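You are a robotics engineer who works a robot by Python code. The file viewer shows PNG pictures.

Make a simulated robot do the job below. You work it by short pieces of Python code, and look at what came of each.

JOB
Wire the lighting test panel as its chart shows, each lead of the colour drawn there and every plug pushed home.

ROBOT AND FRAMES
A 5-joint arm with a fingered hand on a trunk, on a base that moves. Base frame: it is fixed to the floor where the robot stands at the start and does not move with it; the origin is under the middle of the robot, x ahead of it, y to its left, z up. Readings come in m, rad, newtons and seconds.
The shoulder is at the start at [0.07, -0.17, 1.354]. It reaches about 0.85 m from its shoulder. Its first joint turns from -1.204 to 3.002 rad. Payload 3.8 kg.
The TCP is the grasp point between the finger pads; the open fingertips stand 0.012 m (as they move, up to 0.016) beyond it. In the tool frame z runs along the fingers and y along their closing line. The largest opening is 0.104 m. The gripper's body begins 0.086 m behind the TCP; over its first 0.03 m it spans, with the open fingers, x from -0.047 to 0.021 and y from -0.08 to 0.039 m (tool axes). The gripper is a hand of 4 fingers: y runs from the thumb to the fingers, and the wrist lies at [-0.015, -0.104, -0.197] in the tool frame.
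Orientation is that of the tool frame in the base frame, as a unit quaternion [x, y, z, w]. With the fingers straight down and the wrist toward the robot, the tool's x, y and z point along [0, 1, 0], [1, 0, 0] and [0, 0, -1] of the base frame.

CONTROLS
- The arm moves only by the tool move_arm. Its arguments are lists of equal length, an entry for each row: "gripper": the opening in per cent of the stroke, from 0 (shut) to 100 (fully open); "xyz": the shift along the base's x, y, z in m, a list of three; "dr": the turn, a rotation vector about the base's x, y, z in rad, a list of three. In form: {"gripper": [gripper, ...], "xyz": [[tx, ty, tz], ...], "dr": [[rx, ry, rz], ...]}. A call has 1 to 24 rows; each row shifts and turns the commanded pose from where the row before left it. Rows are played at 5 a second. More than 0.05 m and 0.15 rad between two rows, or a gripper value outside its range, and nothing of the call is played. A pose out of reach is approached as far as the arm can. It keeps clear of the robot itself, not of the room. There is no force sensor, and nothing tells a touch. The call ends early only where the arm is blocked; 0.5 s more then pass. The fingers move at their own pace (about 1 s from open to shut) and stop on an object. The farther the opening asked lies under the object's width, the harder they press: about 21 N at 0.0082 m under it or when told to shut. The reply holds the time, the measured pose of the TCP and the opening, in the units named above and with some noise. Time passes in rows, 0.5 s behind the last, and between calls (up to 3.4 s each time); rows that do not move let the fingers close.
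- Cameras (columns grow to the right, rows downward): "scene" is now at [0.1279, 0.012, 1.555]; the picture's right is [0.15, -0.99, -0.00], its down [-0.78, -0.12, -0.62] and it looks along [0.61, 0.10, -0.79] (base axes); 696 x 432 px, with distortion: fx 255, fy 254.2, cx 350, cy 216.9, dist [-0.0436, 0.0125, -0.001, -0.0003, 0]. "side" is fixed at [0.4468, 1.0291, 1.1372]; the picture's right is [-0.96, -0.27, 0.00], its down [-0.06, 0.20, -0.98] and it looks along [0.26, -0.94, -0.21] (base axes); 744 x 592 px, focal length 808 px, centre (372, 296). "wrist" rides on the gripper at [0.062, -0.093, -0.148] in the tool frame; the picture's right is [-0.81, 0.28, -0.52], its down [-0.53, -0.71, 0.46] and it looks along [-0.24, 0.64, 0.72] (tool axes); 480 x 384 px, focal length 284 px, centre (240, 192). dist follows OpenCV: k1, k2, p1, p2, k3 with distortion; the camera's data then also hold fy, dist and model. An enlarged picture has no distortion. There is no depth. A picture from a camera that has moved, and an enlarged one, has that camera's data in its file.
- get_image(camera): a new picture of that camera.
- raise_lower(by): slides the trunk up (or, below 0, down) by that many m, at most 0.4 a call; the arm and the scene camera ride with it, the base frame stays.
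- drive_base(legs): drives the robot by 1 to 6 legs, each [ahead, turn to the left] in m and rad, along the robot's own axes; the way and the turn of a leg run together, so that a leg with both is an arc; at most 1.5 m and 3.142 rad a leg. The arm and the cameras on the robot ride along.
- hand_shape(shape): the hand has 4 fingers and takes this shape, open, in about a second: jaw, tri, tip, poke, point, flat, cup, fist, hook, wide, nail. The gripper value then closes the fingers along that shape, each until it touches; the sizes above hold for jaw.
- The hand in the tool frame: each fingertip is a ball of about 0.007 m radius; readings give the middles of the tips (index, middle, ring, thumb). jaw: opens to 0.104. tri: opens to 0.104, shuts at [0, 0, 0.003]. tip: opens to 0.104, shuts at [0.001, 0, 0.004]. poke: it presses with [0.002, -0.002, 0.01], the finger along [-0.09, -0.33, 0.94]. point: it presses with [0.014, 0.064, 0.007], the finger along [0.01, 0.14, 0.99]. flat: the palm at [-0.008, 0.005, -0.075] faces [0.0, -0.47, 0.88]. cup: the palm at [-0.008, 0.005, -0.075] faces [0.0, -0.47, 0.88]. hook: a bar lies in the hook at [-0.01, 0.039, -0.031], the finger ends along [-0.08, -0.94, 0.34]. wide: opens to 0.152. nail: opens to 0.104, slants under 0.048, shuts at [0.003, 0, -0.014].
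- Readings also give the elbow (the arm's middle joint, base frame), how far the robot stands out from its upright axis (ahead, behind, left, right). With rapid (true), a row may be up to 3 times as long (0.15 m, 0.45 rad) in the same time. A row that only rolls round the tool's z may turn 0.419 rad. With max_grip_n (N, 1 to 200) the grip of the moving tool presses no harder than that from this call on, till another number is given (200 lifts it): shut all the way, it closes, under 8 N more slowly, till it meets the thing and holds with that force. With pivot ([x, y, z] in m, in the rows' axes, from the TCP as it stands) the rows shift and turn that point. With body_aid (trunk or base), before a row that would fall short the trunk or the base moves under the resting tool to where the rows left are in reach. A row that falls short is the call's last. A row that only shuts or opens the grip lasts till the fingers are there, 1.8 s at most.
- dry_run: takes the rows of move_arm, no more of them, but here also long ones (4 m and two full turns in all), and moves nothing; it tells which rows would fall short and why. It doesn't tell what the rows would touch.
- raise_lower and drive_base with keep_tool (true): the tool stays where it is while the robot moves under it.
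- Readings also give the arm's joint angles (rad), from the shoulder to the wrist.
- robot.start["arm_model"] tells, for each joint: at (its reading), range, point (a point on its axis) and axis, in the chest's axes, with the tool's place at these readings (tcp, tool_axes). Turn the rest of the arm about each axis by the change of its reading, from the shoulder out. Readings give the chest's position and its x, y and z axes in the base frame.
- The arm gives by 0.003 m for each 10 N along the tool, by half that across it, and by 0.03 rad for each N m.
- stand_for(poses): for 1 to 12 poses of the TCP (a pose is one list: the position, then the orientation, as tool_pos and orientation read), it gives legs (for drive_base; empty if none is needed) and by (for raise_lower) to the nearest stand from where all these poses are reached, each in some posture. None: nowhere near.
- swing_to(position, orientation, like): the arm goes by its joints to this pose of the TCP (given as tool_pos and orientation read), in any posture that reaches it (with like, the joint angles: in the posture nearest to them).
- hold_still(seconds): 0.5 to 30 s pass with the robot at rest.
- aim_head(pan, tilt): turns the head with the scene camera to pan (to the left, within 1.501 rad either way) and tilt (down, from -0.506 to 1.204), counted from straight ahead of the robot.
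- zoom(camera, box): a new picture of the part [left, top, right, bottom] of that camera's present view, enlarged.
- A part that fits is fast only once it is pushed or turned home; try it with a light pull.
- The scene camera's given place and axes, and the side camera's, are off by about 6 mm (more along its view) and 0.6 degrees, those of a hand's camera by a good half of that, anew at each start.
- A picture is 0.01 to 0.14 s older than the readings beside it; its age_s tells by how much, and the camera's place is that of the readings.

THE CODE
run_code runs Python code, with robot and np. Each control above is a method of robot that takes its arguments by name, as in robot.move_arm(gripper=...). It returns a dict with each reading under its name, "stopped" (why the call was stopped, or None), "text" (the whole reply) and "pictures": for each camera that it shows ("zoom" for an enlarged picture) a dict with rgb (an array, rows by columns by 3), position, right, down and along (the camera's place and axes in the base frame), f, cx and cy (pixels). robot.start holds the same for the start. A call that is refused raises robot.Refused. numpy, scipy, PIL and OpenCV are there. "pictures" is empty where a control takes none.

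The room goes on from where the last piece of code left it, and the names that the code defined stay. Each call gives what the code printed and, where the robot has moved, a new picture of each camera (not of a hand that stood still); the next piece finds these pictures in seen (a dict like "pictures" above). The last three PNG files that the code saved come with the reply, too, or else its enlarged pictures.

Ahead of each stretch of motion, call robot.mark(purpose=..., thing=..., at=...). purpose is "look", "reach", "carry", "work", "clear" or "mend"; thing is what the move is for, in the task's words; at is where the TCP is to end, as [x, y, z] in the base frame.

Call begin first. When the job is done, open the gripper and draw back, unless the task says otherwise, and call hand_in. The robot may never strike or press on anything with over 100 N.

Request:
begin()

```text
The code runs in /workdir/runs/start0.
time_s: 0.0
tool_pos: [0.4027, -0.1569, 1.0325]
orientation: [0.709, 0.705, -0.003, 0.003]
width: 0.1035
shape: jaw
fingertips: [[0.0063, 0.0581, 0.0031], [-0.0118, 0.0588, 0.0031], [-0.0283, 0.0592, 0.0006], [0.0005, -0.0596, 0.002]]
joint angles: [0.028, 0.01, 0.0, 2.496, 0.0, -1.878, 0.005]
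elbow: [0.1096, -0.1714, 1.014]
trunk travel left (down, up): [-0.806, 0.134]
robot x, y, heading: [0.0027, 0.0039, 0.007]
stands out: [0.478, 0.272, 0.309, 0.309]
chest position: [-0.0002, -0.001, 1.3528]
chest axes: [[1.0, 0.0, 0.0], [0.0, 1.0, 0.0001], [0.0, -0.0001, 1.0]]
head pan, tilt: [0.155, 0.906]
at 0 s; pictures: scene, wrist, side
```

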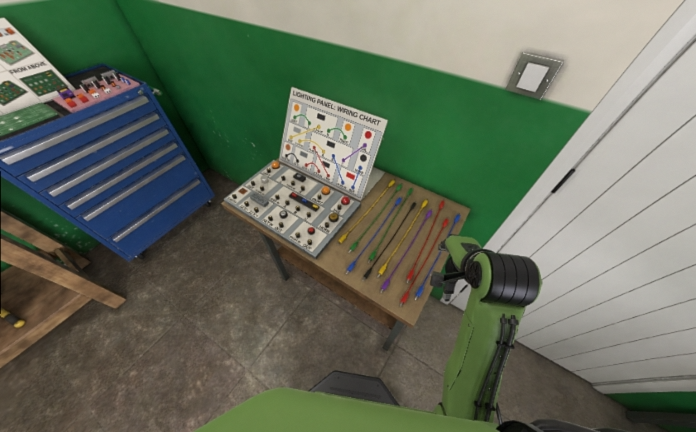

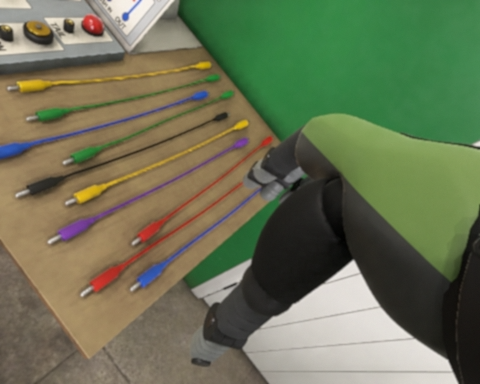

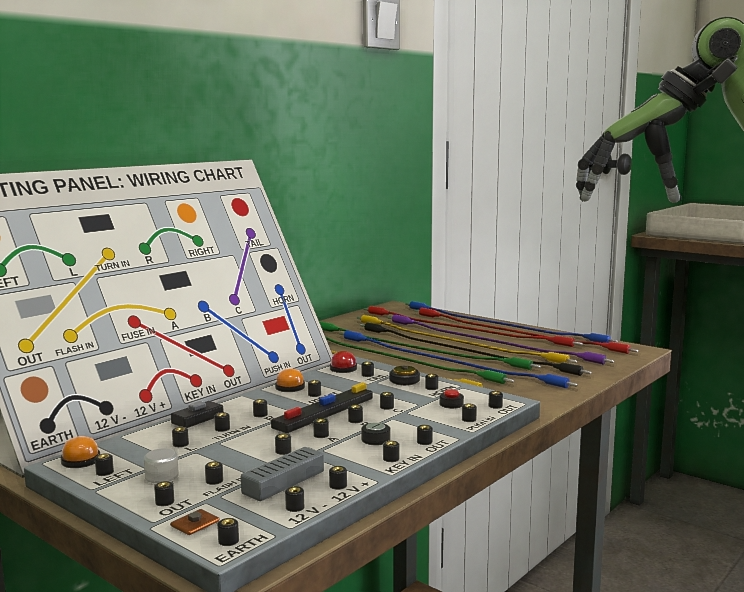

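```python
import numpy as np, json
from PIL import Image
print({k:v for k,v in robot.start.items() if k not in('pictures',)})
for k,p in robot.start['pictures'].items():
    print(k,{a:(b if a!='rgb' else b.shape) for a,b in p.items()})
z1=robot.zoom(camera='scene',box=[270,80,400,205])
z2=robot.zoom(camera='scene',box=[215,150,375,270])
z3=robot.zoom(camera='scene',box=[325,170,475,315])
for n,z in (('z1',z1),('z2',z2),('z3',z3)):
    p=z['pictures']['zoom']
    print(n,{a:(b if a!='rgb' else b.shape) for a,b in p.items()})
    Image.fromarray(p['rgb']).save(n+'.png')
```

```text
{'stopped': None, 'text': 'time_s: 0.0\ntool_pos: [0.4027, -0.1569, 1.0325]\norientation: [0.709, 0.705, -0.003, 0.003]\nwidth: 0.1035\nshape: jaw\nfingertips: [[0.0063, 0.0581, 0.0031], [-0.0118, 0.0588, 0.0031], [-0.0283, 0.0592, 0.0006], [0.0005, -0.0596, 0.002]]\njoint angles: [0.028, 0.01, 0.0, 2.496, 0.0, -1.878, 0.005]\nelbow: [0.1096, -0.1714, 1.014]\ntrunk travel left (down, up): [-0.806, 0.134]\nrobot x, y, heading: [0.0027, 0.0039, 0.007]\nstands out: [0.478, 0.272, 0.309, 0.309]\nchest position: [-0.0002, -0.001, 1.3528]\nchest axes: [[1.0, 0.0, 0.0], [0.0, 1.0, 0.0001], [0.0, -0.0001, 1.0]]\nhead pan, tilt: [0.155, 0.906]', 'time_s': 0.0, 'tool_pos': [0.4027, -0.1569, 1.0325], 'orientation': [0.709, 0.705, -0.003, 0.003], 'width': 0.1035, 'shape': 'jaw', 'fingertips': [[0.0063, 0.0581, 0.0031], [-0.0118, 0.0588, 0.0031], [-0.0283, 0.0592, 0.0006], [0.0005, -0.0596, 0.002]], 'joint angles': [0.028, 0.01, 0.0, 2.496, 0.0, -1.878, 0.005], 'elbow': [0.1096, -0.1714, 1.014], 'trunk travel left (down, up)': [-0.806, 0.134], 'robot x, y, heading': [0.0027, 0.0039, 0.007], 'stands out': [0.478, 0.272, 0.309, 0.309], 'chest position': [-0.0002, -0.001, 1.3528], 'chest axes': [[1.0, 0.0, 0.0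], [0.0, 1.0, 0.0001], [0.0, -0.0001, 1.0]], 'head pan, tilt': [0.155, 0.906], 'arm_model': {'at': [0.0274, 0.00977, 0.0, 2.49634, 0.0, -1.87797, 0.00524], 'range': [[-1.15192, 2.96706], [-0.40143, 2.56563], [0.0, 0.0], [0.03491, 2.51327], [0.0, 0.0], [-2.00713, 2.00713], [-3.00197, 3.00197]], 'point': [[0.07, -0.1003, 0.0001], [0.07, -0.1694, 0.0001], [0.0728, -0.1704, -0.1017], [0.1089, -0.1727, -0.3385], [0.1856, -0.1722, -0.2817], [0.2973, -0.1707, -0.1246], [0.3304, -0.1711, -0.1685]], 'axis': [[0.0, -1.0, 0.0001], [-0.9996, 0.0, -0.0275], [0.0, 0.0, 0.0], [-0.0003, -1.0, 0.0098], [0.0, 0.0, 0.0], [-0.0003, -1.0, 0.0098], [0.6019, -0.008, -0.7985]], 'slides': [False, False, False, False, False, False, False], 'tcp': [0.4018, -0.1575, -0.3219], 'tool_axes': [[0.0045, 1.0, -0.0066], [1.0, -0.0045, 0.0001], [0.0001, -0.0066, -1.0]]}}
scene {'position': array([0.1279, 0.012 , 1.555 ]), 'right': array([ 1.547e-01, -9.880e-01, -1.000e-04]), 'down': array([-0.7778, -0.1217, -0.6167]), 'along': array([ 0.6092,  0.0955, -0.7872]), 'f': 255.0, 'cx': 350.0, 'cy': 216.9, 'fy': 254.2, 'dist': array([-0.0436,  0.0125, -0.001 , -0.0003,  0.    ]), 'model': 'radial', 'age_s': 0.045, 'rgb': (432, 696, 3)}
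wrist {'position': array([ 0.3093, -0.0936,  1.1791]), 'right': array([ 0.2711, -0.808 ,  0.5232]), 'down': array([-0.7161, -0.5325, -0.4513]), 'along': array([ 0.6432, -0.2524, -0.723 ]), 'f': 283.6, 'cx': 240.0, 'cy': 192.0, 'age_s': 0.041, 'rgb': (384, 480, 3)}
side {'position': array([0.4468, 1.0291, 1.1372]), 'right': array([-0.964 , -0.2658,  0.    ]), 'down': array([-0.0565,  0.2048, -0.9772]), 'along': array([ 0.2597, -0.942 , -0.2125]), 'f': 807.5, 'cx': 372.0, 'cy': 296.0, 'age_s': 0.035, 'rgb': (592, 744, 3)}
z1 {'position': array([0.1279, 0.012 , 1.555 ]), 'right': array([ 1.547e-01, -9.880e-01, -1.000e-04]), 'down': array([-0.7778, -0.1217, -0.6167]), 'along': array([ 0.6092,  0.0955, -0.7872]), 'f': 869.8, 'cx': 399.9, 'cy': 474.6, 'age_s': 0.045, 'rgb': (434, 696, 3)}
z2 {'position': array([0.1279, 0.012 , 1.555 ]), 'right': array([ 1.547e-01, -9.880e-01, -1.000e-04]), 'down': array([-0.7778, -0.1217, -0.6167]), 'along': array([ 0.6092,  0.0955, -0.7872]), 'f': 907.8, 'cx': 546.8, 'cy': 241.6, 'age_s': 0.045, 'rgb': (434, 696, 3)}
z3 {'position': array([0.1279, 0.012 , 1.555 ]), 'right': array([ 1.547e-01, -9.880e-01, -1.000e-04]), 'down': array([-0.7778, -0.1217, -0.6167]), 'along': array([ 0.6092,  0.0955, -0.7872]), 'f': 749.7, 'cx': 198.1, 'cy': 139.6, 'age_s': 0.045, 'rgb': (434, 696, 3)}
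at 0 s; pictures: z1.png, z2.png, z3.png
```

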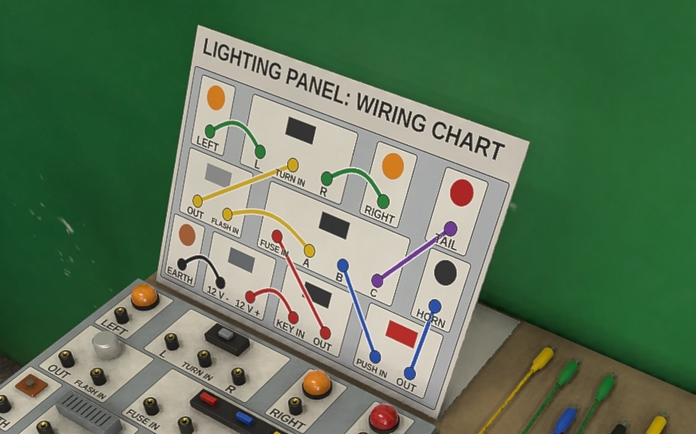

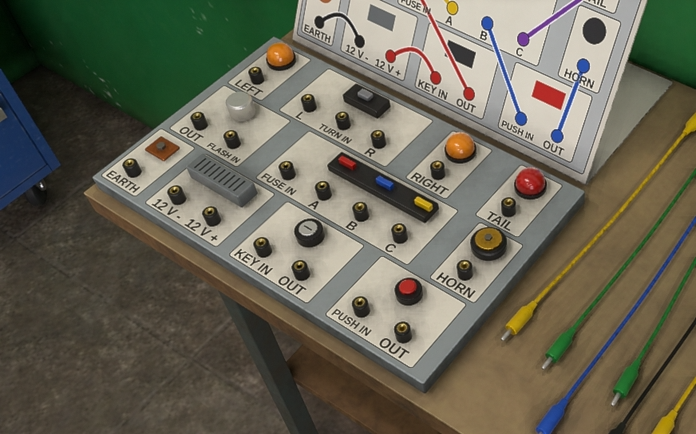

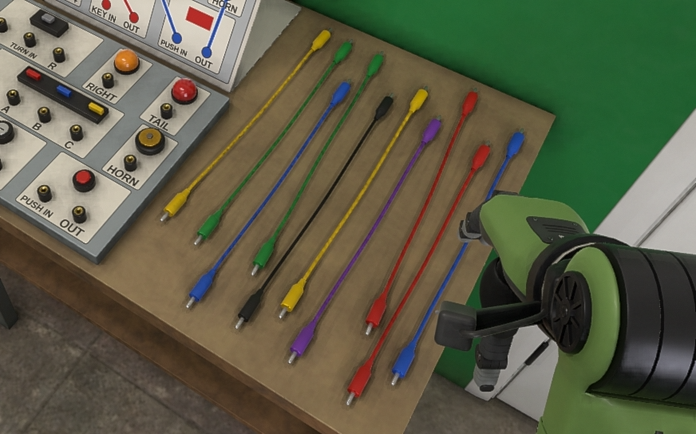

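```python
import time, pickle
Z={}
def zoom(cam,box,name,save=True):
    z=robot.zoom(camera=cam,box=box)
    p=z['pictures']['zoom']
    Z[name]=p
    if save: Image.fromarray(p['rgb']).save(name+'.png')
    return p
zoom('side',[310,285,660,410],'s1')
zoom('side',[460,320,650,400],'s2')
zoom('side',[20,330,300,592],'s3')
for n in ('s1','s2','s3'):
    print(n,{a:(b if a!='rgb' else b.shape) for a,b in Z[n].items()})
print([m for m in dir(robot) if not m.startswith('_')])
```

```text
s1 {'position': array([0.4468, 1.0291, 1.1372]), 'right': array([-0.964 , -0.2658,  0.    ]), 'down': array([-0.0565,  0.2048, -0.9772]), 'along': array([ 0.2597, -0.942 , -0.2125]), 'f': 1716.5, 'cx': 131.8, 'cy': 186.5, 'age_s': 0.035, 'rgb': (592, 744, 3)}
s2 {'position': array([0.4468, 1.0291, 1.1372]), 'right': array([-0.964 , -0.2658,  0.    ]), 'down': array([-0.0565,  0.2048, -0.9772]), 'along': array([ 0.2597, -0.942 , -0.2125]), 'f': 3161.9, 'cx': -344.6, 'cy': 45.4, 'age_s': 0.035, 'rgb': (592, 744, 3)}
s3 {'position': array([0.4468, 1.0291, 1.1372]), 'right': array([-0.964 , -0.2658,  0.    ]), 'down': array([-0.0565,  0.2048, -0.9772]), 'along': array([ 0.2597, -0.942 , -0.2125]), 'f': 1824.5, 'cx': 840.5, 'cy': -76.8, 'age_s': 0.035, 'rgb': (592, 744, 3)}
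['Refused', 'start']
at 0 s; pictures: s1.png, s2.png, s3.png
```

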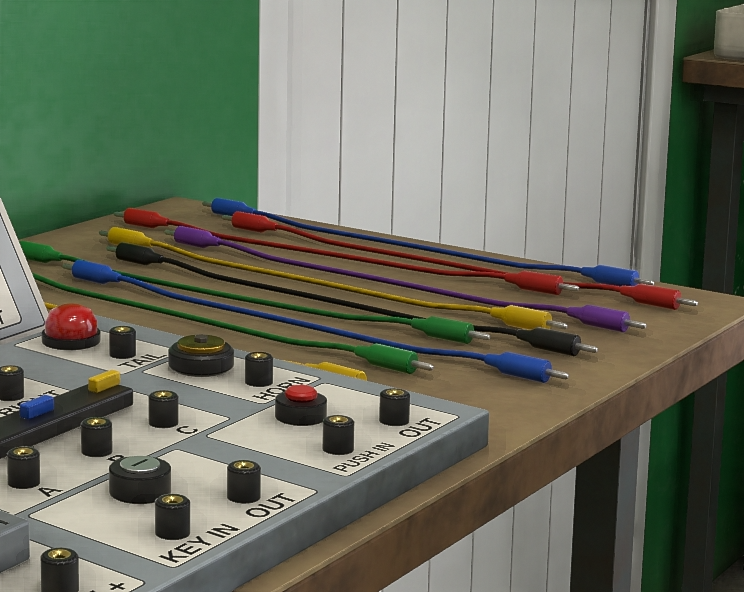

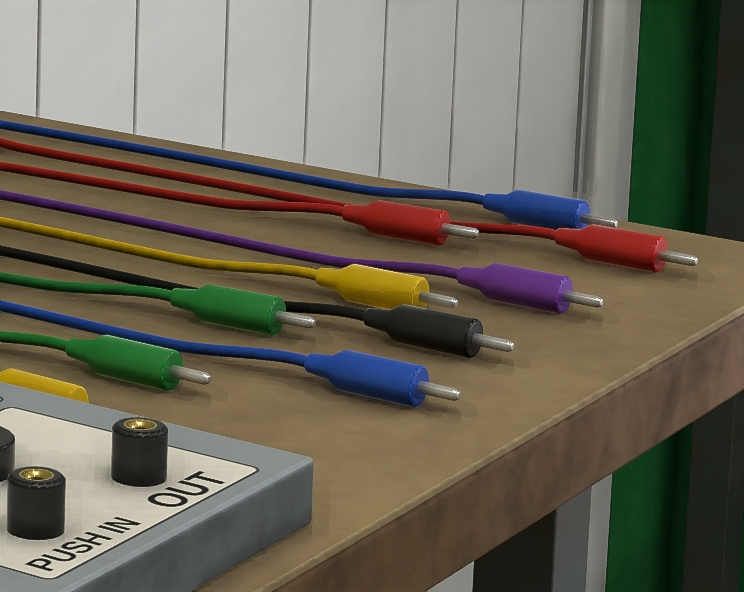

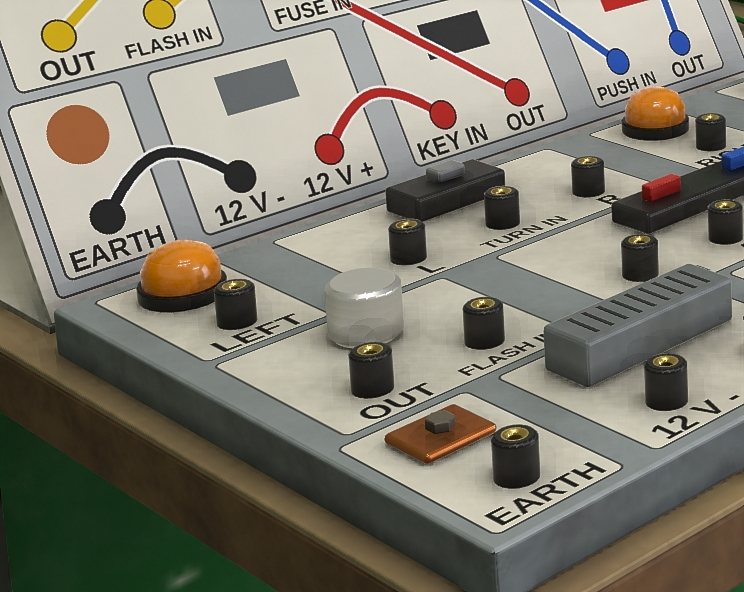

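```python
def ray(p,u,v):
    d=p['along']+p['right']*(u-p['cx'])/p['f']+p['down']*(v-p['cy'])/p.get('fy',p['f'])
    return d/np.linalg.norm(d)
def proj(p,X):
    X=np.asarray(X,float); d=X-p['position']
    z=d@p['along']
    return np.stack([p['cx']+p['f']*(d@p['right'])/z, p['cy']+p.get('fy',p['f'])*(d@p['down'])/z],-1)
def tri(obs):
    A=np.zeros((3,3));b=np.zeros(3)
    for p,u,v in obs:
        d=ray(p,u,v);M=np.eye(3)-np.outer(d,d);A+=M;b+=M@p['position']
    X=np.linalg.solve(A,b)
    e=[np.linalg.norm(np.cross(X-p['position'],ray(p,u,v))) for p,u,v in obs]
    return X,e
def onz(p,u,v,z):
    d=ray(p,u,v);return p['position']+d*(z-p['position'][2])/d[2]
zoom('scene',[222,155,338,227],'a1')
zoom('scene',[255,185,371,257],'a2')
zoom('side',[20,340,540,592],'a3')
for n in ('a1','a2','a3'):
    print(n,{a:(b if a!='rgb' else b.shape) for a,b in Z[n].items()})
```

```text
a1 {'position': array([0.1279, 0.012 , 1.555 ]), 'right': array([ 1.547e-01, -9.880e-01, -1.000e-04]), 'down': array([-0.7778, -0.1217, -0.6167]), 'along': array([ 0.6092,  0.0955, -0.7872]), 'f': 1509.6, 'cx': 766.9, 'cy': 372.2, 'age_s': 0.045, 'rgb': (434, 696, 3)}
a2 {'position': array([0.1279, 0.012 , 1.555 ]), 'right': array([ 1.547e-01, -9.880e-01, -1.000e-04]), 'down': array([-0.7778, -0.1217, -0.6167]), 'along': array([ 0.6092,  0.0955, -0.7872]), 'f': 1520.3, 'cx': 570.4, 'cy': 191.9, 'age_s': 0.045, 'rgb': (434, 696, 3)}
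a3 {'position': array([0.4468, 1.0291, 1.1372]), 'right': array([-0.964 , -0.2658,  0.    ]), 'down': array([-0.0565,  0.2048, -0.9772]), 'along': array([ 0.2597, -0.942 , -0.2125]), 'f': 1155.3, 'cx': 503.6, 'cy': 168.5, 'age_s': 0.035, 'rgb': (592, 744, 3)}
at 0 s; pictures: a1.png, a2.png, a3.png
```

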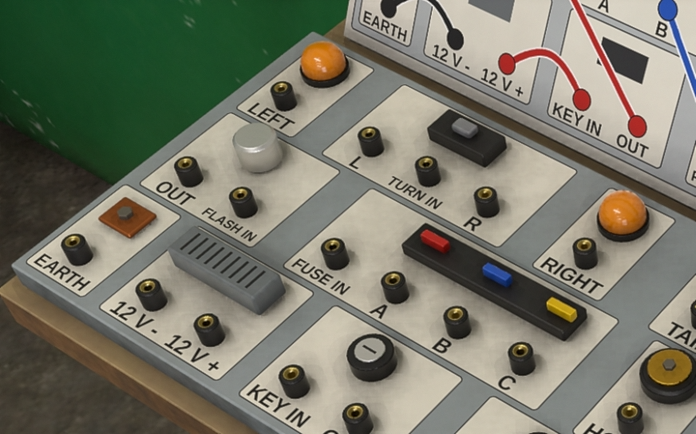

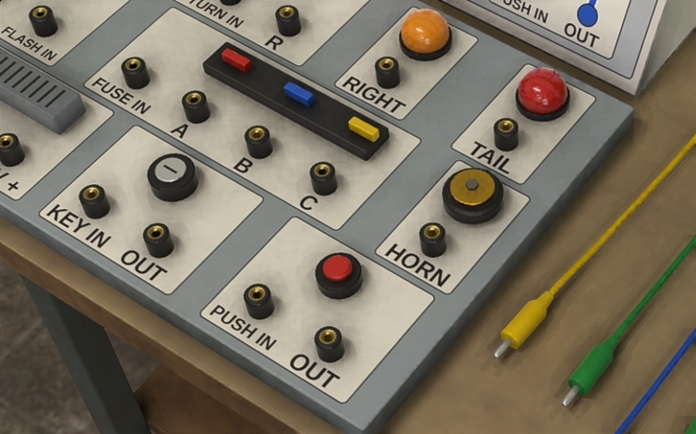

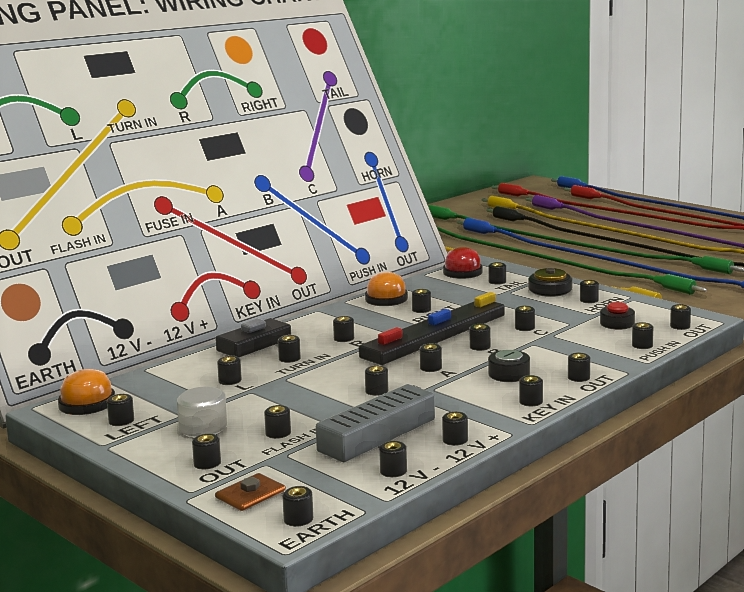

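```python
import cv2
sc={'LEFT':('a1',282,89),'L':('a1',370,134),'TURN':('a1',427,164),'R':('a1',486,194),'RIGHT':('a1',585,246),'OUTF':('a1',187,164),'FLASH':('a1',242,195),'FUSE':('a1',333,246),'A':('a1',393,280),'B':('a1',456,315),'C':('a1',521,351),'EARTH':('a1',74,242),'12-':('a1',148,287),'12+':('a1',206,322),'KEY':('a2',93,194),'OUTK':('a2',157,233),'TAIL':('a2',506,126),'HORN':('a2',432,232),'PUSH':('a2',257,294),'OUTP':('a2',328,337)}
sd={'LEFT':(120,398),'L':(229,359),'TURN':(289,339),'R':(343,320),'RIGHT':(421,292),'TAIL':(497,265),'OUTF':(206,438),'FLASH':(277,409),'FUSE':(376,369),'A':(430,347),'B':(480,328),'C':(524,309),'HORN':(589,283),'EARTH':(297,491),'12-':(393,446),'12+':(455,416),'KEY':(531,379),'OUTK':(579,356),'PUSH':(642,326),'OUTP':(680,307)}
S0={}
for k in sc:
    X,e=tri([(Z[sc[k][0]],*sc[k][1:]),(Z['a3'],*sd[k])]);S0[k]=X
    print(k,X.round(4),np.round(e,4))
side0=robot.start['pictures']['side']; scene0=robot.start['pictures']['scene']
def zoom_at(cam,X,name,fac=6,base=None,save=False):
    if cam=='side': p=side0;W,H=744,592
    elif cam=='scene': p=base;W,H=696,432
    else: p=base;W,H=480,384
    u,v=proj_d(p,X)
    w,h=W/fac,H/fac
    l=min(max(u-w/2,0),W-w);t=min(max(v-h/2,0),H-h)
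    return zoom(cam,[float(l),float(t),float(l+w),float(t+h)],name,save)
def proj_d(p,X):
    X=np.asarray(X,float); d=X-p['position']; z=d@p['along']
    x=(d@p['right'])/z;y=(d@p['down'])/z
    if 'dist' in p:
        k1,k2,p1,p2,k3=p['dist'];r2=x*x+y*y;f=1+k1*r2+k2*r2*r2+k3*r2**3
        x,y=x*f+2*p1*x*y+p2*(r2+2*x*x),y*f+p1*(r2+2*y*y)+2*p2*x*y
    return np.stack([p['cx']+p['f']*x,p['cy']+p.get('fy',p['f'])*y],-1)
def crop(p,X,r=40,s=4):
    u,v=proj_d(p,X);u=int(round(u));v=int(round(v))
    im=cv2.copyMakeBorder(p['rgb'],r,r,r,r,cv2.BORDER_CONSTANT)
    c=im[v:v+2*r,u:u+2*r]
    return cv2.resize(c,None,fx=s,fy=s,interpolation=cv2.INTER_CUBIC),(u-r,v-r)
rows=[]
for k in S0:
    zoom_at('side',S0[k],'sd_'+k); zoom_at('scene',S0[k],'sc_'+k,base=scene0)
t1=[crop(Z['sd_'+k],S0[k],50,2)[0] for k in S0]
t2=[crop(Z['sc_'+k],S0[k],25,4)[0] for k in S0]
Image.fromarray(np.vstack([np.hstack(t1[i*5:i*5+5]) for i in range(4)])).save('m1.png')
Image.fromarray(np.vstack([np.hstack(t2[i*5:i*5+5]) for i in range(4)])).save('m2.png')
```

```text
LEFT [0.8498 0.4602 0.8578] [0.0073 0.0073]
L [0.8162 0.387  0.8582] [0.007 0.007]
TURN [0.7951 0.3417 0.8577] [0.0071 0.0071]
R [0.7743 0.2963 0.8577] [0.0071 0.0071]
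RIGHT [0.7402 0.2234 0.8581] [0.0066 0.0066]
OUTF [0.771  0.4966 0.8578] [0.0069 0.0069]
FLASH [0.7499 0.4511 0.8578] [0.0066 0.0066]
FUSE [0.716  0.3788 0.8581] [0.0065 0.0065]
A [0.6949 0.3334 0.8581] [0.0062 0.0062]
B [0.6736 0.2876 0.8576] [0.0065 0.0065]
C [0.6529 0.242  0.858 ] [0.006 0.006]
EARTH [0.6947 0.5403 0.8579] [0.0063 0.0063]
12- [0.6662 0.4796 0.8578] [0.0064 0.0064]
12+ [0.6451 0.4341 0.858 ] [0.0063 0.0063]
KEY [0.6157 0.3693 0.8578] [0.0059 0.0059]
OUTK [0.5945 0.3238 0.8579] [0.0058 0.0058]
TAIL [0.7021 0.1417 0.8587] [0.0065 0.0065]
HORN [0.6187 0.1694 0.8583] [0.0061 0.0061]
PUSH [0.5631 0.2562 0.8578] [0.0056 0.0056]
OUTP [0.5418 0.2104 0.8583] [0.0054 0.0054]
at 0 s; pictures: m1.png, m2.png
```

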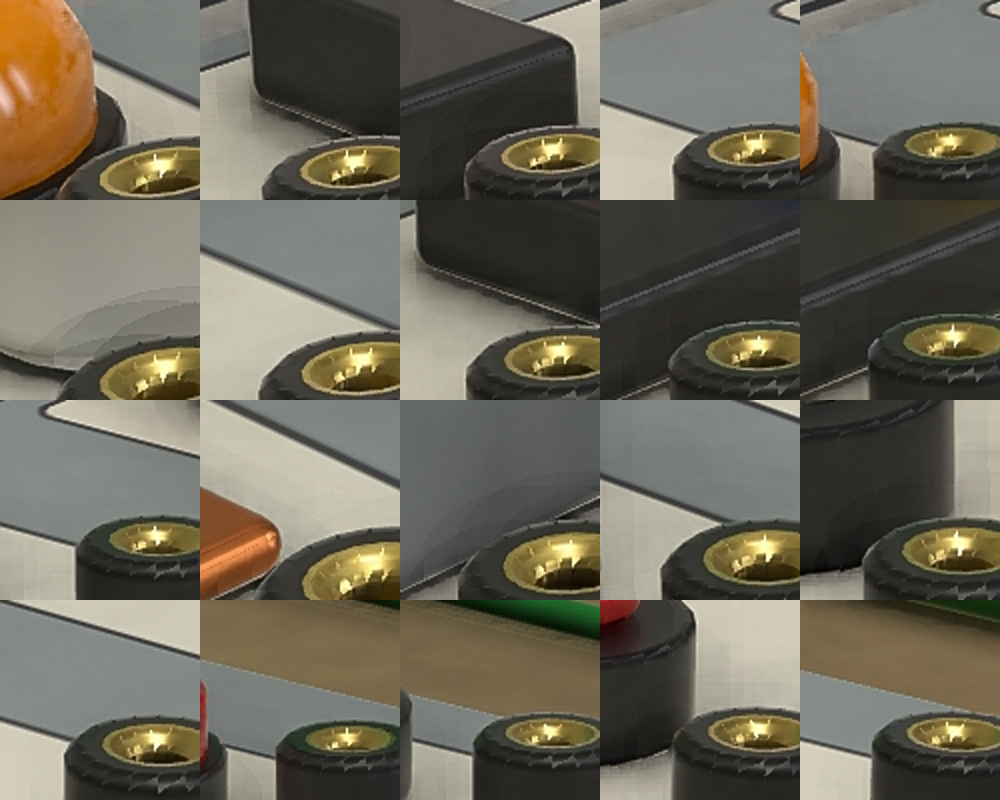

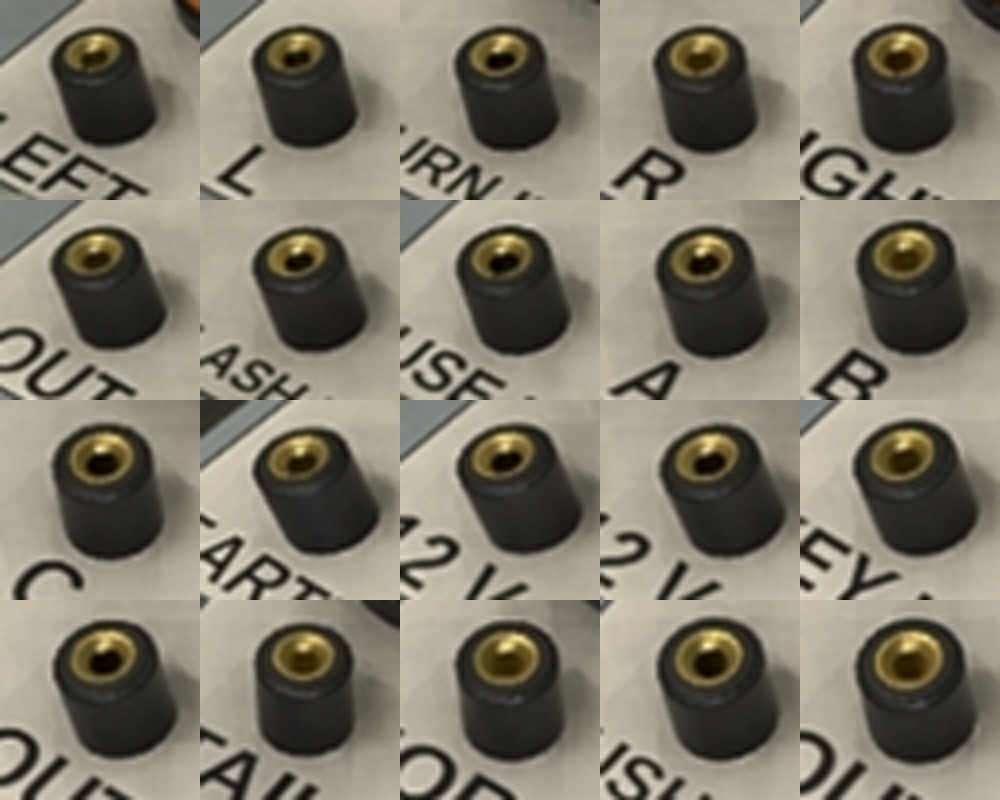

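```python
zoom('side',[560,60,720,220],'h1')
zoom('wrist',[170,110,400,384],'h2')
zoom('scene',[190,60,500,380],'h3')
```

```text
at 0 s; pictures: h1.png, h2.png, h3.png
```

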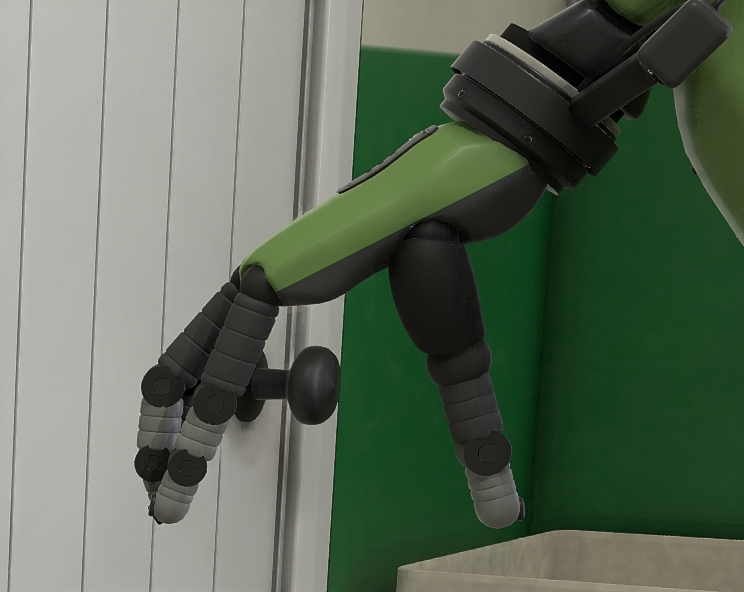

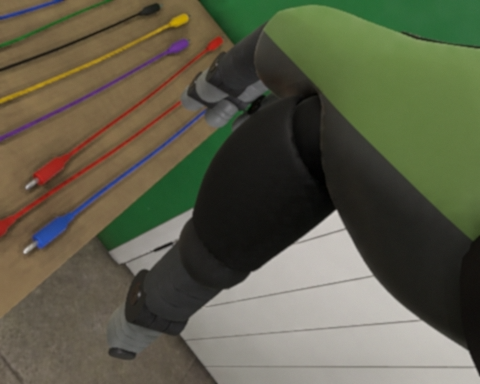

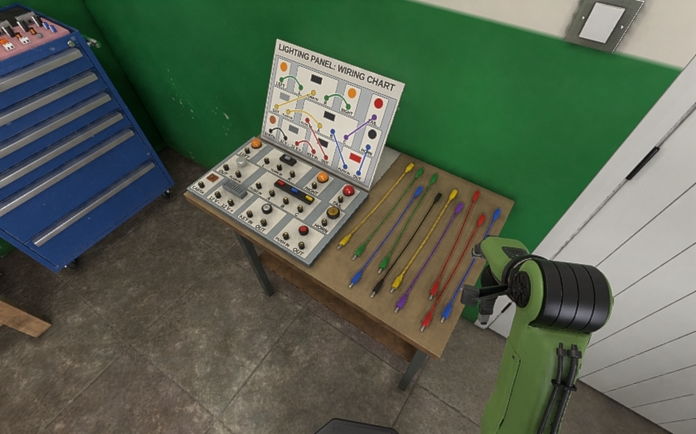

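```python
from scipy.spatial.transform import Rotation as Rot
from scipy.optimize import least_squares
AM=robot.start['arm_model']
JI=[0,1,3,5,6]
q0=np.array(AM['at'])[JI]; PT=np.array(AM['point'])[JI]; AX=np.array(AM['axis'])[JI]; AX/=np.linalg.norm(AX,axis=1)[:,None]
RNG=np.array(AM['range'])[JI]
TCP0=np.array(AM['tcp']); R0=np.array(AM['tool_axes']).T
U,_,Vt=np.linalg.svd(R0);R0=U@Vt
print(R0, Rot.from_quat(robot.start['orientation']).as_matrix())
def rotm(a,t):
    K=np.array([[0,-a[2],a[1]],[a[2],0,-a[0]],[-a[1],a[0],0]]);return np.eye(3)+np.sin(t)*K+(1-np.cos(t))*K@K
def fk_chest(q,pts=False):
    R=np.eye(3);t=np.zeros(3);P=[]
    for i in range(5):
        P.append(R@PT[i]+t)
        Ri=rotm(AX[i],q[i]-q0[i]);ti=PT[i]-Ri@PT[i]
        t=R@ti+t;R=R@Ri
    if pts: return R@TCP0+t,R@R0,P
    return R@TCP0+t,R@R0
print('l1',np.linalg.norm(PT[2]-PT[1]),'l2',np.linalg.norm(PT[3]-PT[2]))
print('wrist pitch pt in tool',R0.T@(PT[3]-TCP0),'roll pt',R0.T@(PT[4]-TCP0),'roll axis',R0.T@AX[4])
for xyz,dr in (([0,0.03,0],[0,0,0]),([0,0.1,0],[0,0,0]),([0,-0.1,0],[0,0,0]),([0.1,0,0],[0,0,0]),([0.1,0,0],[0,0,0.3]),([0.1,0,0],[0.3,0,0]),([0.1,0,0],[0,0,0.05])):
    r=robot.dry_run(gripper=[100],xyz=[xyz],dr=[dr]); print(xyz,dr,r['text'],'\n')
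print(r.keys())
```

```text
[[ 4.50018640e-03  9.99989870e-01  8.51475199e-05]
 [ 9.99968097e-01 -4.49952643e-03 -6.60001439e-03]
 [-6.59956441e-03  1.14846098e-04 -9.99978216e-01]] [[ 5.65756149e-03  9.99983996e-01 -2.40066258e-05]
 [ 9.99947986e-01 -5.65756149e-03 -8.48634223e-03]
 [-8.48634223e-03  2.40066258e-05 -9.99963990e-01]]
l1 0.3408431604125276 l2 0.28504696104326394
wrist pitch pt in tool [-0.01497194 -0.10441689 -0.19721748] roll pt [-0.01493325 -0.07132047 -0.15331298] roll axis [-2.13309299e-05  6.01853283e-01  7.98606677e-01]
[0, 0.03, 0] [0, 0, 0] would fall short: row 1 (row 1: joint 3 at its end (1 is at the shoulder); short by 0.028 m and 0.0 rad; no clear posture reaches the last pose from here; with body_aid the robot looks for a place from which the rows are in reach)
fingertips at the last pose, as now bent (base frame): [[0.46, -0.122, 1.029], [0.461, -0.139, 1.028], [0.461, -0.156, 1.032], [0.343, -0.127, 1.03]] 

[0, 0.1, 0] [0, 0, 0] would fall short: row 1 (row 1: joint 3 at its end (1 is at the shoulder); short by 0.098 m and 0.0 rad; no clear posture reaches the last pose from here; with body_aid the robot looks for a place from which the rows are in reach)
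fingertips at the last pose, as now bent (base frame): [[0.46, -0.052, 1.029], [0.461, -0.069, 1.028], [0.461, -0.086, 1.032], [0.343, -0.057, 1.03]] 

[0, -0.1, 0] [0, 0, 0] would fall short: row 1 (row 1: joint 3 at its end (1 is at the shoulder); short by 0.098 m and 0.0 rad; no clear posture reaches the last pose from here; with body_aid the robot looks for a place from which the rows are in reach)
fingertips at the last pose, as now bent (base frame): [[0.46, -0.252, 1.029], [0.461, -0.269, 1.028], [0.461, -0.286, 1.032], [0.343, -0.257, 1.03]] 

[0.1, 0, 0] [0, 0, 0] every row is in reach
fingertips at the last pose, as now bent (base frame): [[0.56, -0.152, 1.029], [0.561, -0.169, 1.028], [0.561, -0.186, 1.032], [0.443, -0.157, 1.03]] 

[0.1, 0, 0] [0, 0, 0.3] would fall short: row 1 (row 1: joint 3 at its end (1 is at the shoulder); short by 0.094 m and 0.297 rad; no clear posture reaches the last pose from here; it does with the tool turned by [-0.244, -0.454, 0.0] rad about the base axes; with body_aid the robot looks for a place from which the rows are in reach)
fingertips at the last pose, as now bent (base frame): [[0.556, -0.135, 1.029], [0.561, -0.151, 1.028], [0.566, -0.167, 1.032], [0.445, -0.175, 1.03]] 

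[0.1, 0, 0] [0.3, 0, 0] would fall short: row 1 (row 1: joint 3 at its end (1 is at the shoulder); short by 0.097 m and 0.297 rad; no clear posture reaches the last pose from here; with body_aid the robot looks for a place from which the rows are in reach)
fingertips at the last pose, as now bent (base frame): [[0.56, -0.151, 1.031], [0.561, -0.167, 1.025], [0.561, -0.185, 1.024], [0.443, -0.157, 1.03]] 

[0.1, 0, 0] [0, 0, 0.05] would fall short: row 1 (row 1: the arm can't take that pose from this posture; short by 0.03 m and 0.017 rad; no clear posture reaches the last pose from here; with body_aid the robot looks for a place from which the rows are in reach)
fingertips at the last pose, as now bent (base frame): [[0.559, -0.149, 1.029], [0.561, -0.166, 1.028], [0.562, -0.183, 1.032], [0.443, -0.16, 1.03]] 

dict_keys(['stopped', 'text', 'would fall short', 'fingertips at the last pose, as now bent (base frame)', 'pictures'])
at 0 s; pictures: scene, wrist, side
```

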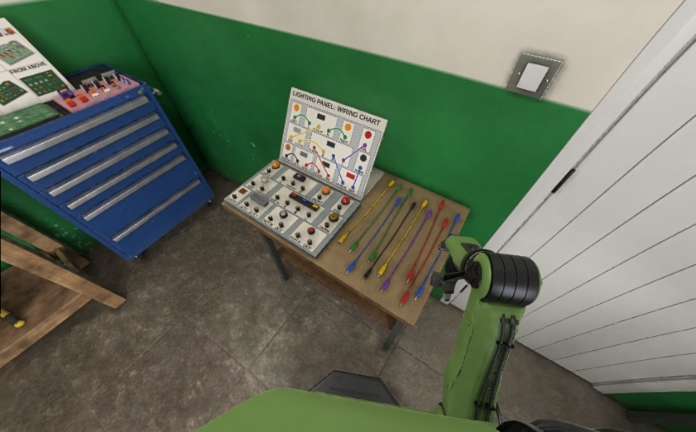

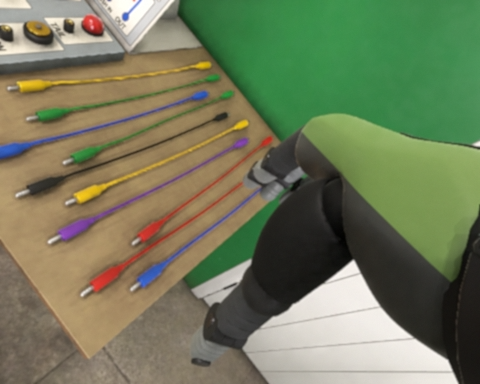

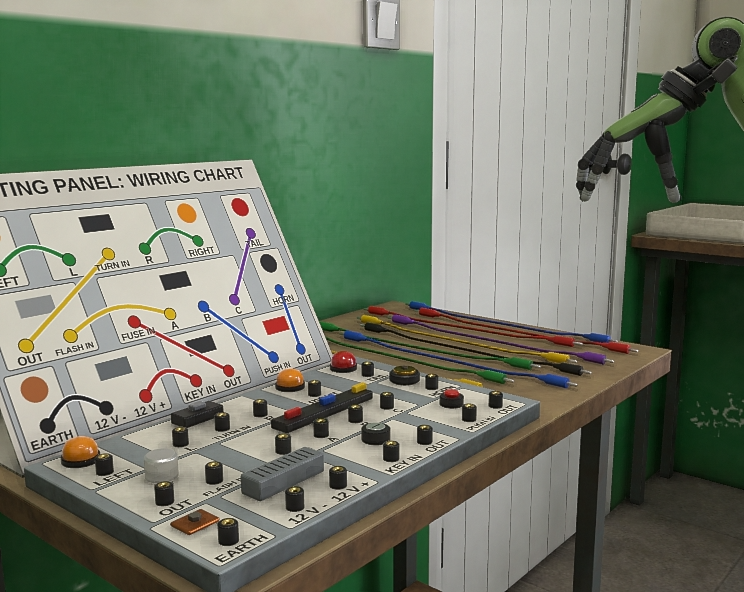

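```python
def T2(a,b): 
    X,e=tri([(Z[a[0]],*a[1:]),(Z[b[0]],*b[1:])]);return X.round(4),np.round(e[0],4)
Z['side0']=side0
print('table FR',T2(('h3',440,359),('side0',670,349)))
print('table BR',T2(('h3',515,201),('side0',393,301)))
print('panel FR',T2(('a2',361,428),('s1',488,409)))
print('panel FL',T2(('a1',12,265),('s3',495,553)))
print('panel BL',T2(('a1',319,32),('s3',56,307)))
print('chart TR',T2(('z1',529,142),('side0',254,160)))
for n,a,b in (('green1',(198,243),(434,367)),('blue1',(188,307),(568,376)),('green2',(253,274),(490,337)),('black',(238,327),(598,350)),('yel2',(280,318),(568,325)),('purple',(291,362),(646,326)),('red1',(367,333),(578,289)),('red2',(349,404),(698,303)),('blue2',(393,383),(655,283))):
    print(n,T2(('z3',*a),('s1',*b)))
for n,u,v in (('tFL',183,193),('tFR',440,359),('tBR',515,201)):
    print(n,onz(Z['h3'],u,v,0.825))
for n,u,v in (('wallfloor1',165,150),('wall2',480,328),('cab wheel',172,193),('cab wheel2',75,263),('legL',270,295),('legR',403,390),('wood',48,335)):
    print(n,onz(Z['h3'],u,v,0.0))
```

```text
table FR (array([ 0.3371, -0.1316,  0.8256]), np.float64(0.0032))
table BR (array([ 0.7909, -0.3399,  0.8265]), np.float64(0.0076))
panel FR (array([0.4974, 0.1832, 0.8443]), np.float64(0.0057))
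panel FL (array([0.6822, 0.5823, 0.8422]), np.float64(0.0068))
panel BL (array([0.9286, 0.4649, 0.8421]), np.float64(0.0077))
Traceback (most recent call last):
  File "code7", line 10, in <module>
    print('chart TR',T2(('z1',529,142),('side0',254,160)))
                     ~~^^^^^^^^^^^^^^^^^^^^^^^^^^^^^^^^^^
  File "code7", line 3, in T2
    X,e=tri([(Z[a[0]],*a[1:]),(Z[b[0]],*b[1:])]);return X.round(4),np.round(e[0],4)
              ~^^^^^^
KeyError: 'z1'
at 0 s; pictures: none, as the robot has not moved
```

```python
Z['z1']=z1['pictures']['zoom'];Z['z2']=z2['pictures']['zoom'];Z['z3']=z3['pictures']['zoom']
print('chart TR',T2(('z1',529,142),('side0',254,160)))
for n,a,b in (('green1',(198,243),(434,367)),('blue1',(188,307),(568,376)),('green2',(253,274),(490,337)),('black',(238,327),(598,350)),('yel2',(280,318),(568,325)),('purple',(291,362),(646,326)),('red1',(367,333),(578,289)),('red2',(349,404),(698,303)),('blue2',(393,383),(655,283))):
    print(n,T2(('z3',*a),('s1',*b)))
for n,u,v in (('tFL',183,193),('tFR',440,359),('tBR',515,201)):
    print(n,onz(Z['h3'],u,v,0.825))
for n,u,v in (('wallfloor1',165,150),('wall2',480,328),('cab wheel',172,193),('cab wheel2',75,263),('legL',270,295),('legR',403,390),('wood',48,335)):
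    print(n,onz(Z['h3'],u,v,0.0))
zoom('scene',[330,215,446,287],'b1')
zoom('scene',[365,172,481,244],'b2')
zoom('side',[480,325,604,424],'b3')
```

```text
chart TR (array([0.8977, 0.007 , 1.0906]), np.float64(0.0068))
green1 (array([0.5359, 0.0777, 0.831 ]), np.float64(0.0075))
blue1 (array([0.4606, 0.0765, 0.8307]), np.float64(0.0062))
green2 (array([0.5081, 0.0137, 0.8314]), np.float64(0.0067))
black (array([0.4456, 0.0225, 0.8311]), np.float64(0.007))
yel2 (array([ 0.4627, -0.0192,  0.8323]), np.float64(0.0058))
purple (array([ 0.4173, -0.0339,  0.8313]), np.float64(0.0067))
red1 (array([ 0.4593, -0.1078,  0.832 ]), np.float64(0.0067))
red2 (array([ 0.3844, -0.0919,  0.8321]), np.float64(0.0066))
blue2 (array([ 0.4105, -0.1333,  0.8329]), np.float64(0.0072))
tFL [0.68542217 0.60195419 0.825     ]
tFR [ 0.34057556 -0.13250012  0.825     ]
tBR [ 0.80273435 -0.34291566  0.825     ]
wallfloor1 [1.66614606 1.57480325 0.        ]
wall2 [ 0.74712677 -0.47897401  0.        ]
cab wheel [1.30501604 1.33566922 0.        ]
cab wheel2 [ 7.67558902e-01  1.60185502e+00 -2.22044605e-16]
legL [ 7.53504729e-01  5.32613696e-01 -2.22044605e-16]
legR [ 0.43365534 -0.14369652  0.        ]
wood [0.4086594  1.47611939 0.        ]
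at 0 s; pictures: b1.png, b2.png, b3.png
```

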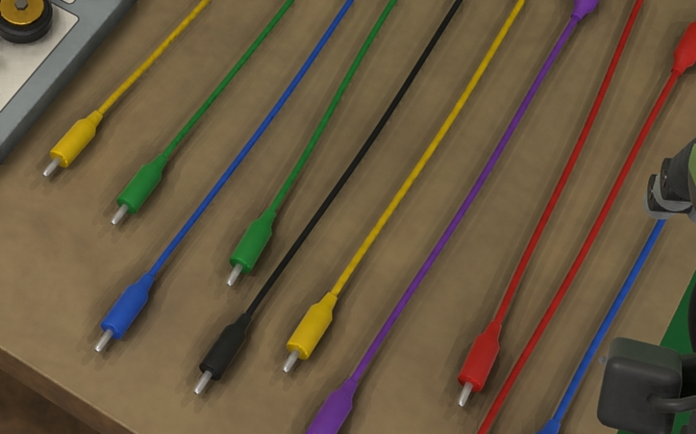

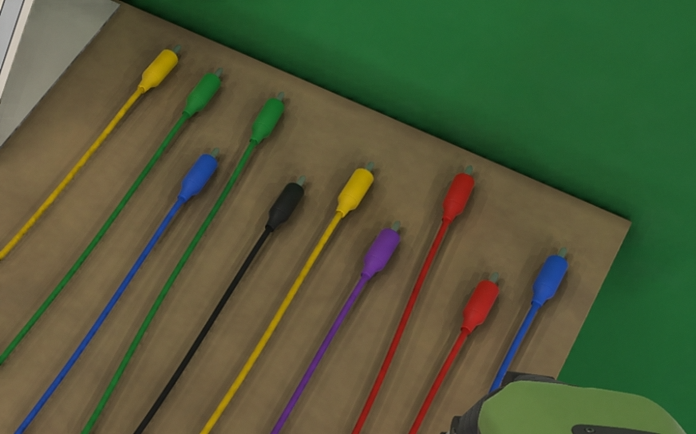

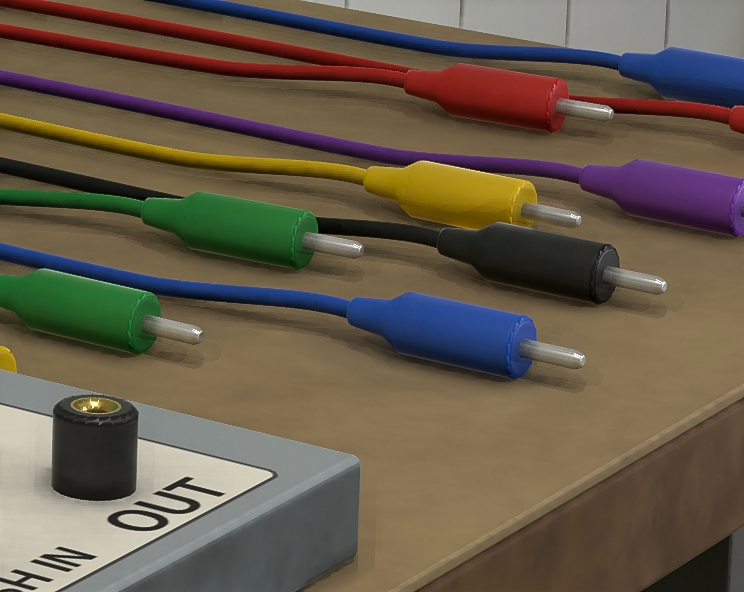

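```python
robot.mark(purpose='reach',thing='far plug of the first lead',at=[0.86,-0.04,0.835])
r=robot.hand_shape(shape='tip');print(r['text'])
zoom('side',[560,60,720,220],'h1')
zoom('wrist',[120,80,480,384],'h2')
zoom('scene',[280,330,440,432],'h4')
```

```text
time_s: 0.9
tool_pos: [0.4027, -0.1569, 1.0325]
orientation: [0.709, 0.705, -0.003, 0.003]
width: 0.1029
shape: tip
fingertips: [[0.0012, 0.0582, 0.003], [-0.0088, -0.0038, -0.0428], [-0.0246, -0.0076, -0.0501], [0.0005, -0.0596, 0.002]]
joint angles: [0.028, 0.01, 0.0, 2.496, 0.0, -1.878, 0.005]
elbow: [0.1096, -0.1714, 1.014]
trunk travel left (down, up): [-0.806, 0.134]
robot x, y, heading: [0.0027, 0.0039, 0.007]
stands out: [0.469, 0.272, 0.309, 0.309]
chest position: [-0.0002, -0.001, 1.3528]
chest axes: [[1.0, 0.0, 0.0], [0.0, 1.0, 0.0001], [0.0, -0.0001, 1.0]]
head pan, tilt: [0.155, 0.906]
at 1 s; pictures: scene, wrist, side, h1.png, h2.png, h4.png
```

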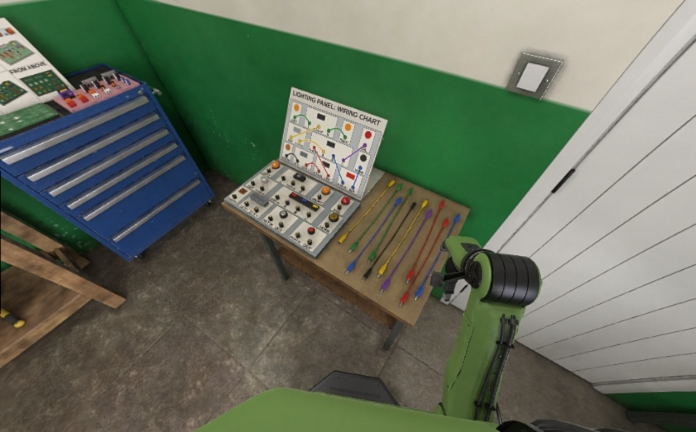

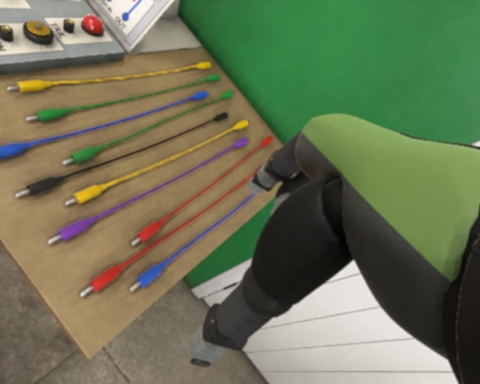

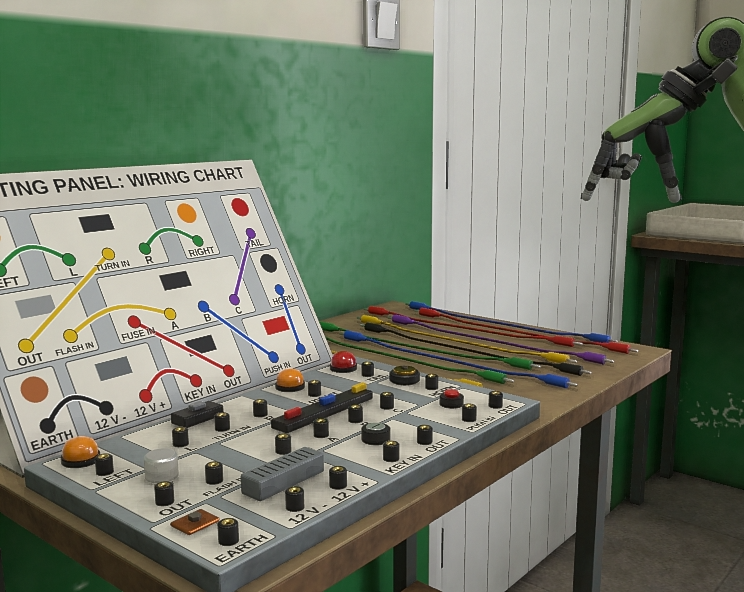

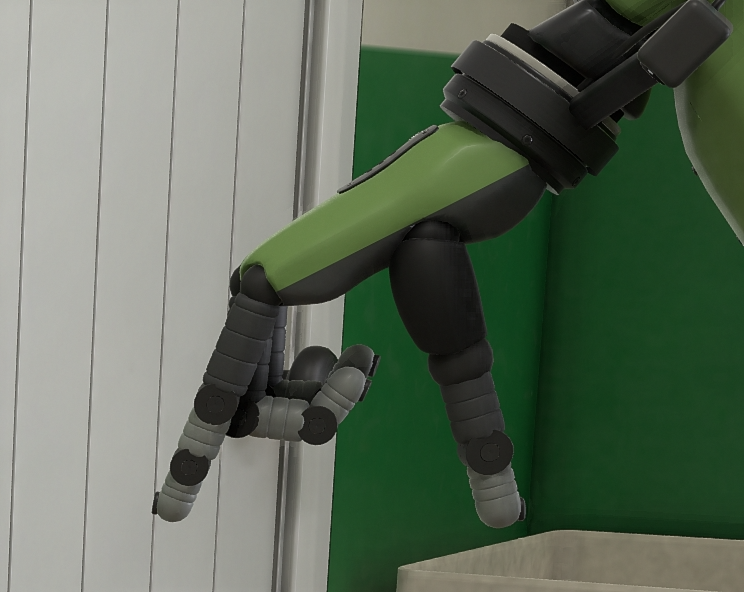

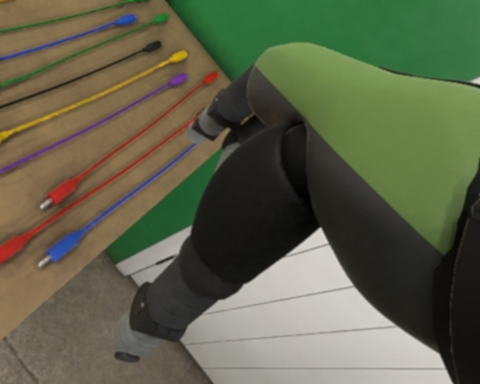

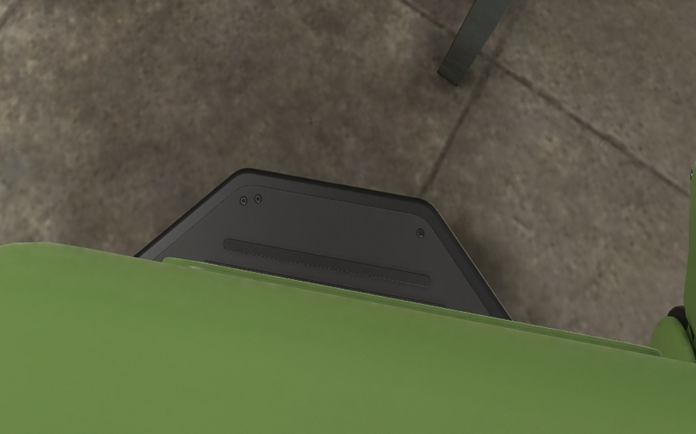

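```python
# table frame
Ps=np.array([S0[k] for k in S0])
vdir=S0['LEFT']-S0['TAIL']+S0['EARTH']-S0['OUTP']+S0['OUTF']-S0['C'];vdir[2]=0;vdir/=np.linalg.norm(vdir)
udir=np.array([vdir[1],-vdir[0],0]);TO=np.array([0.337,-0.132,0]);RT=np.stack([udir,vdir,[0,0,1]],1)
PSI_T=np.arctan2(udir[1],udir[0]);print('table heading',PSI_T,np.degrees(PSI_T))
def w2t(X): return (np.asarray(X,float)-TO)@RT
def t2w(X): return np.asarray(X,float)@RT.T+TO
for k in S0: print(k,w2t(S0[k]).round(4))
for z in (0.2,0.3):
    print(z,[onz(Z['h4'],u,v,z).round(3) for u,v in ((243,168),(428,202),(135,256),(512,320))])
print('leg',w2t(onz(Z['h4'],450,82,0)))
far={'yel1':((178,46),(140,91)),'grn1':((220,71),(188,116)),'blu1':((218,151),(183,199)),'grn2':((282,94),(254,143)),'blk':((303,178),(269,230)),'yel2':((373,165),(339,215)),'pur':((397,223),(365,277)),'red1':((470,167),(446,221)),'red2':((496,275),(465,331)),'blu2':((564,250),(535,305))}
for k,(a,b) in far.items():
    A=w2t(onz(Z['b2'],*a,0.8315));B=w2t(onz(Z['b2'],*b,0.8315));print(k,A.round(3),B.round(3),round(np.linalg.norm(A-B),4),round(np.degrees(np.arctan2(*(A-B)[1::-1])),1))
for u,v in ((119,2),(0,150),(631,220)): print(w2t(onz(Z['b2'],u,v,0.825)).round(3))
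# zero configuration
p,R,P=fk_chest(np.zeros(5),True);print(p,R,P)
```

```text
table heading -0.4341200332144794 -24.873245705268786
LEFT [0.2162 0.753  0.8578]
L [0.2165 0.6724 0.8582]
TURN [0.2163 0.6224 0.8577]
R [0.2166 0.5725 0.8577]
RIGHT [0.2163 0.492  0.8581]
OUTF [0.1293 0.7529 0.8578]
FLASH [0.1293 0.7026 0.8578]
FUSE [0.129  0.6228 0.8581]
A [0.1289 0.5727 0.8581]
B [0.1289 0.5223 0.8576]
C [0.1293 0.4722 0.858 ]
EARTH [0.0417 0.7604 0.8579]
12- [0.0414 0.6934 0.8578]
12+ [0.0414 0.6432 0.858 ]
KEY [0.042  0.5721 0.8578]
OUTK [0.0419 0.5218 0.8579]
TAIL [0.2161 0.4019 0.8587]
HORN [0.1288 0.392  0.8583]
PUSH [0.0418 0.4473 0.8578]
OUTP [0.0418 0.3968 0.8583]
0.2 [array([0.27 , 0.107, 0.2  ]), array([ 0.27 , -0.103,  0.2  ]), array([0.171, 0.207, 0.2  ]), array([ 0.179, -0.2  ,  0.2  ])]
0.3 [array([0.26, 0.1 , 0.3 ]), array([ 0.26 , -0.095,  0.3  ]), array([0.168, 0.193, 0.3  ]), array([ 0.175, -0.184,  0.3  ])]
leg [0.09083268 0.03456114 0.        ]
yel1 [0.486 0.314 0.832] [0.433 0.315 0.832] 0.0529 -1.1
grn1 [0.48  0.279 0.832] [0.43  0.277 0.831] 0.0498 1.6
blu1 [0.413 0.247 0.832] [0.364 0.247 0.832] 0.0493 0.2
grn2 [0.483 0.234 0.832] [0.432 0.23  0.832] 0.0512 4.5
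blk [0.422 0.191 0.832] [0.371 0.19  0.832] 0.0515 0.7
yel2 [0.458 0.158 0.832] [0.406 0.159 0.832] 0.0513 -1.0
pur [0.42  0.126 0.832] [0.369 0.126 0.832] 0.051 0.6
red1 [0.491 0.106 0.832] [0.439 0.102 0.832] 0.0519 4.5
red2 [0.415 0.06  0.832] [0.364 0.061 0.832] 0.0506 -0.3
blu2 [0.457 0.032 0.832] [0.406 0.033 0.832] 0.051 -0.4
[0.509 0.372 0.825]
[0.34  0.368 0.825]
[0.511 0.005 0.825]
[ 0.03467604 -0.15445816 -0.84330239] [[ 7.33695067e-05  7.98683995e-01 -6.01750671e-01]
 [ 9.99999997e-01 -6.28461777e-05  3.85130775e-05]
 [-7.05795102e-06 -6.01750672e-01 -7.98683998e-01]] [array([ 7.000e-02, -1.003e-01,  1.000e-04]), array([ 6.99998107e-02, -1.69400000e-01,  1.00002594e-04]), array([ 0.09960873, -0.16938267, -0.33945466]), array([ 0.06995439, -0.1694311 , -0.62295491]), array([ 0.06996862, -0.16939283, -0.67793652])]
at 1 s; pictures: none, as the robot has not moved
```

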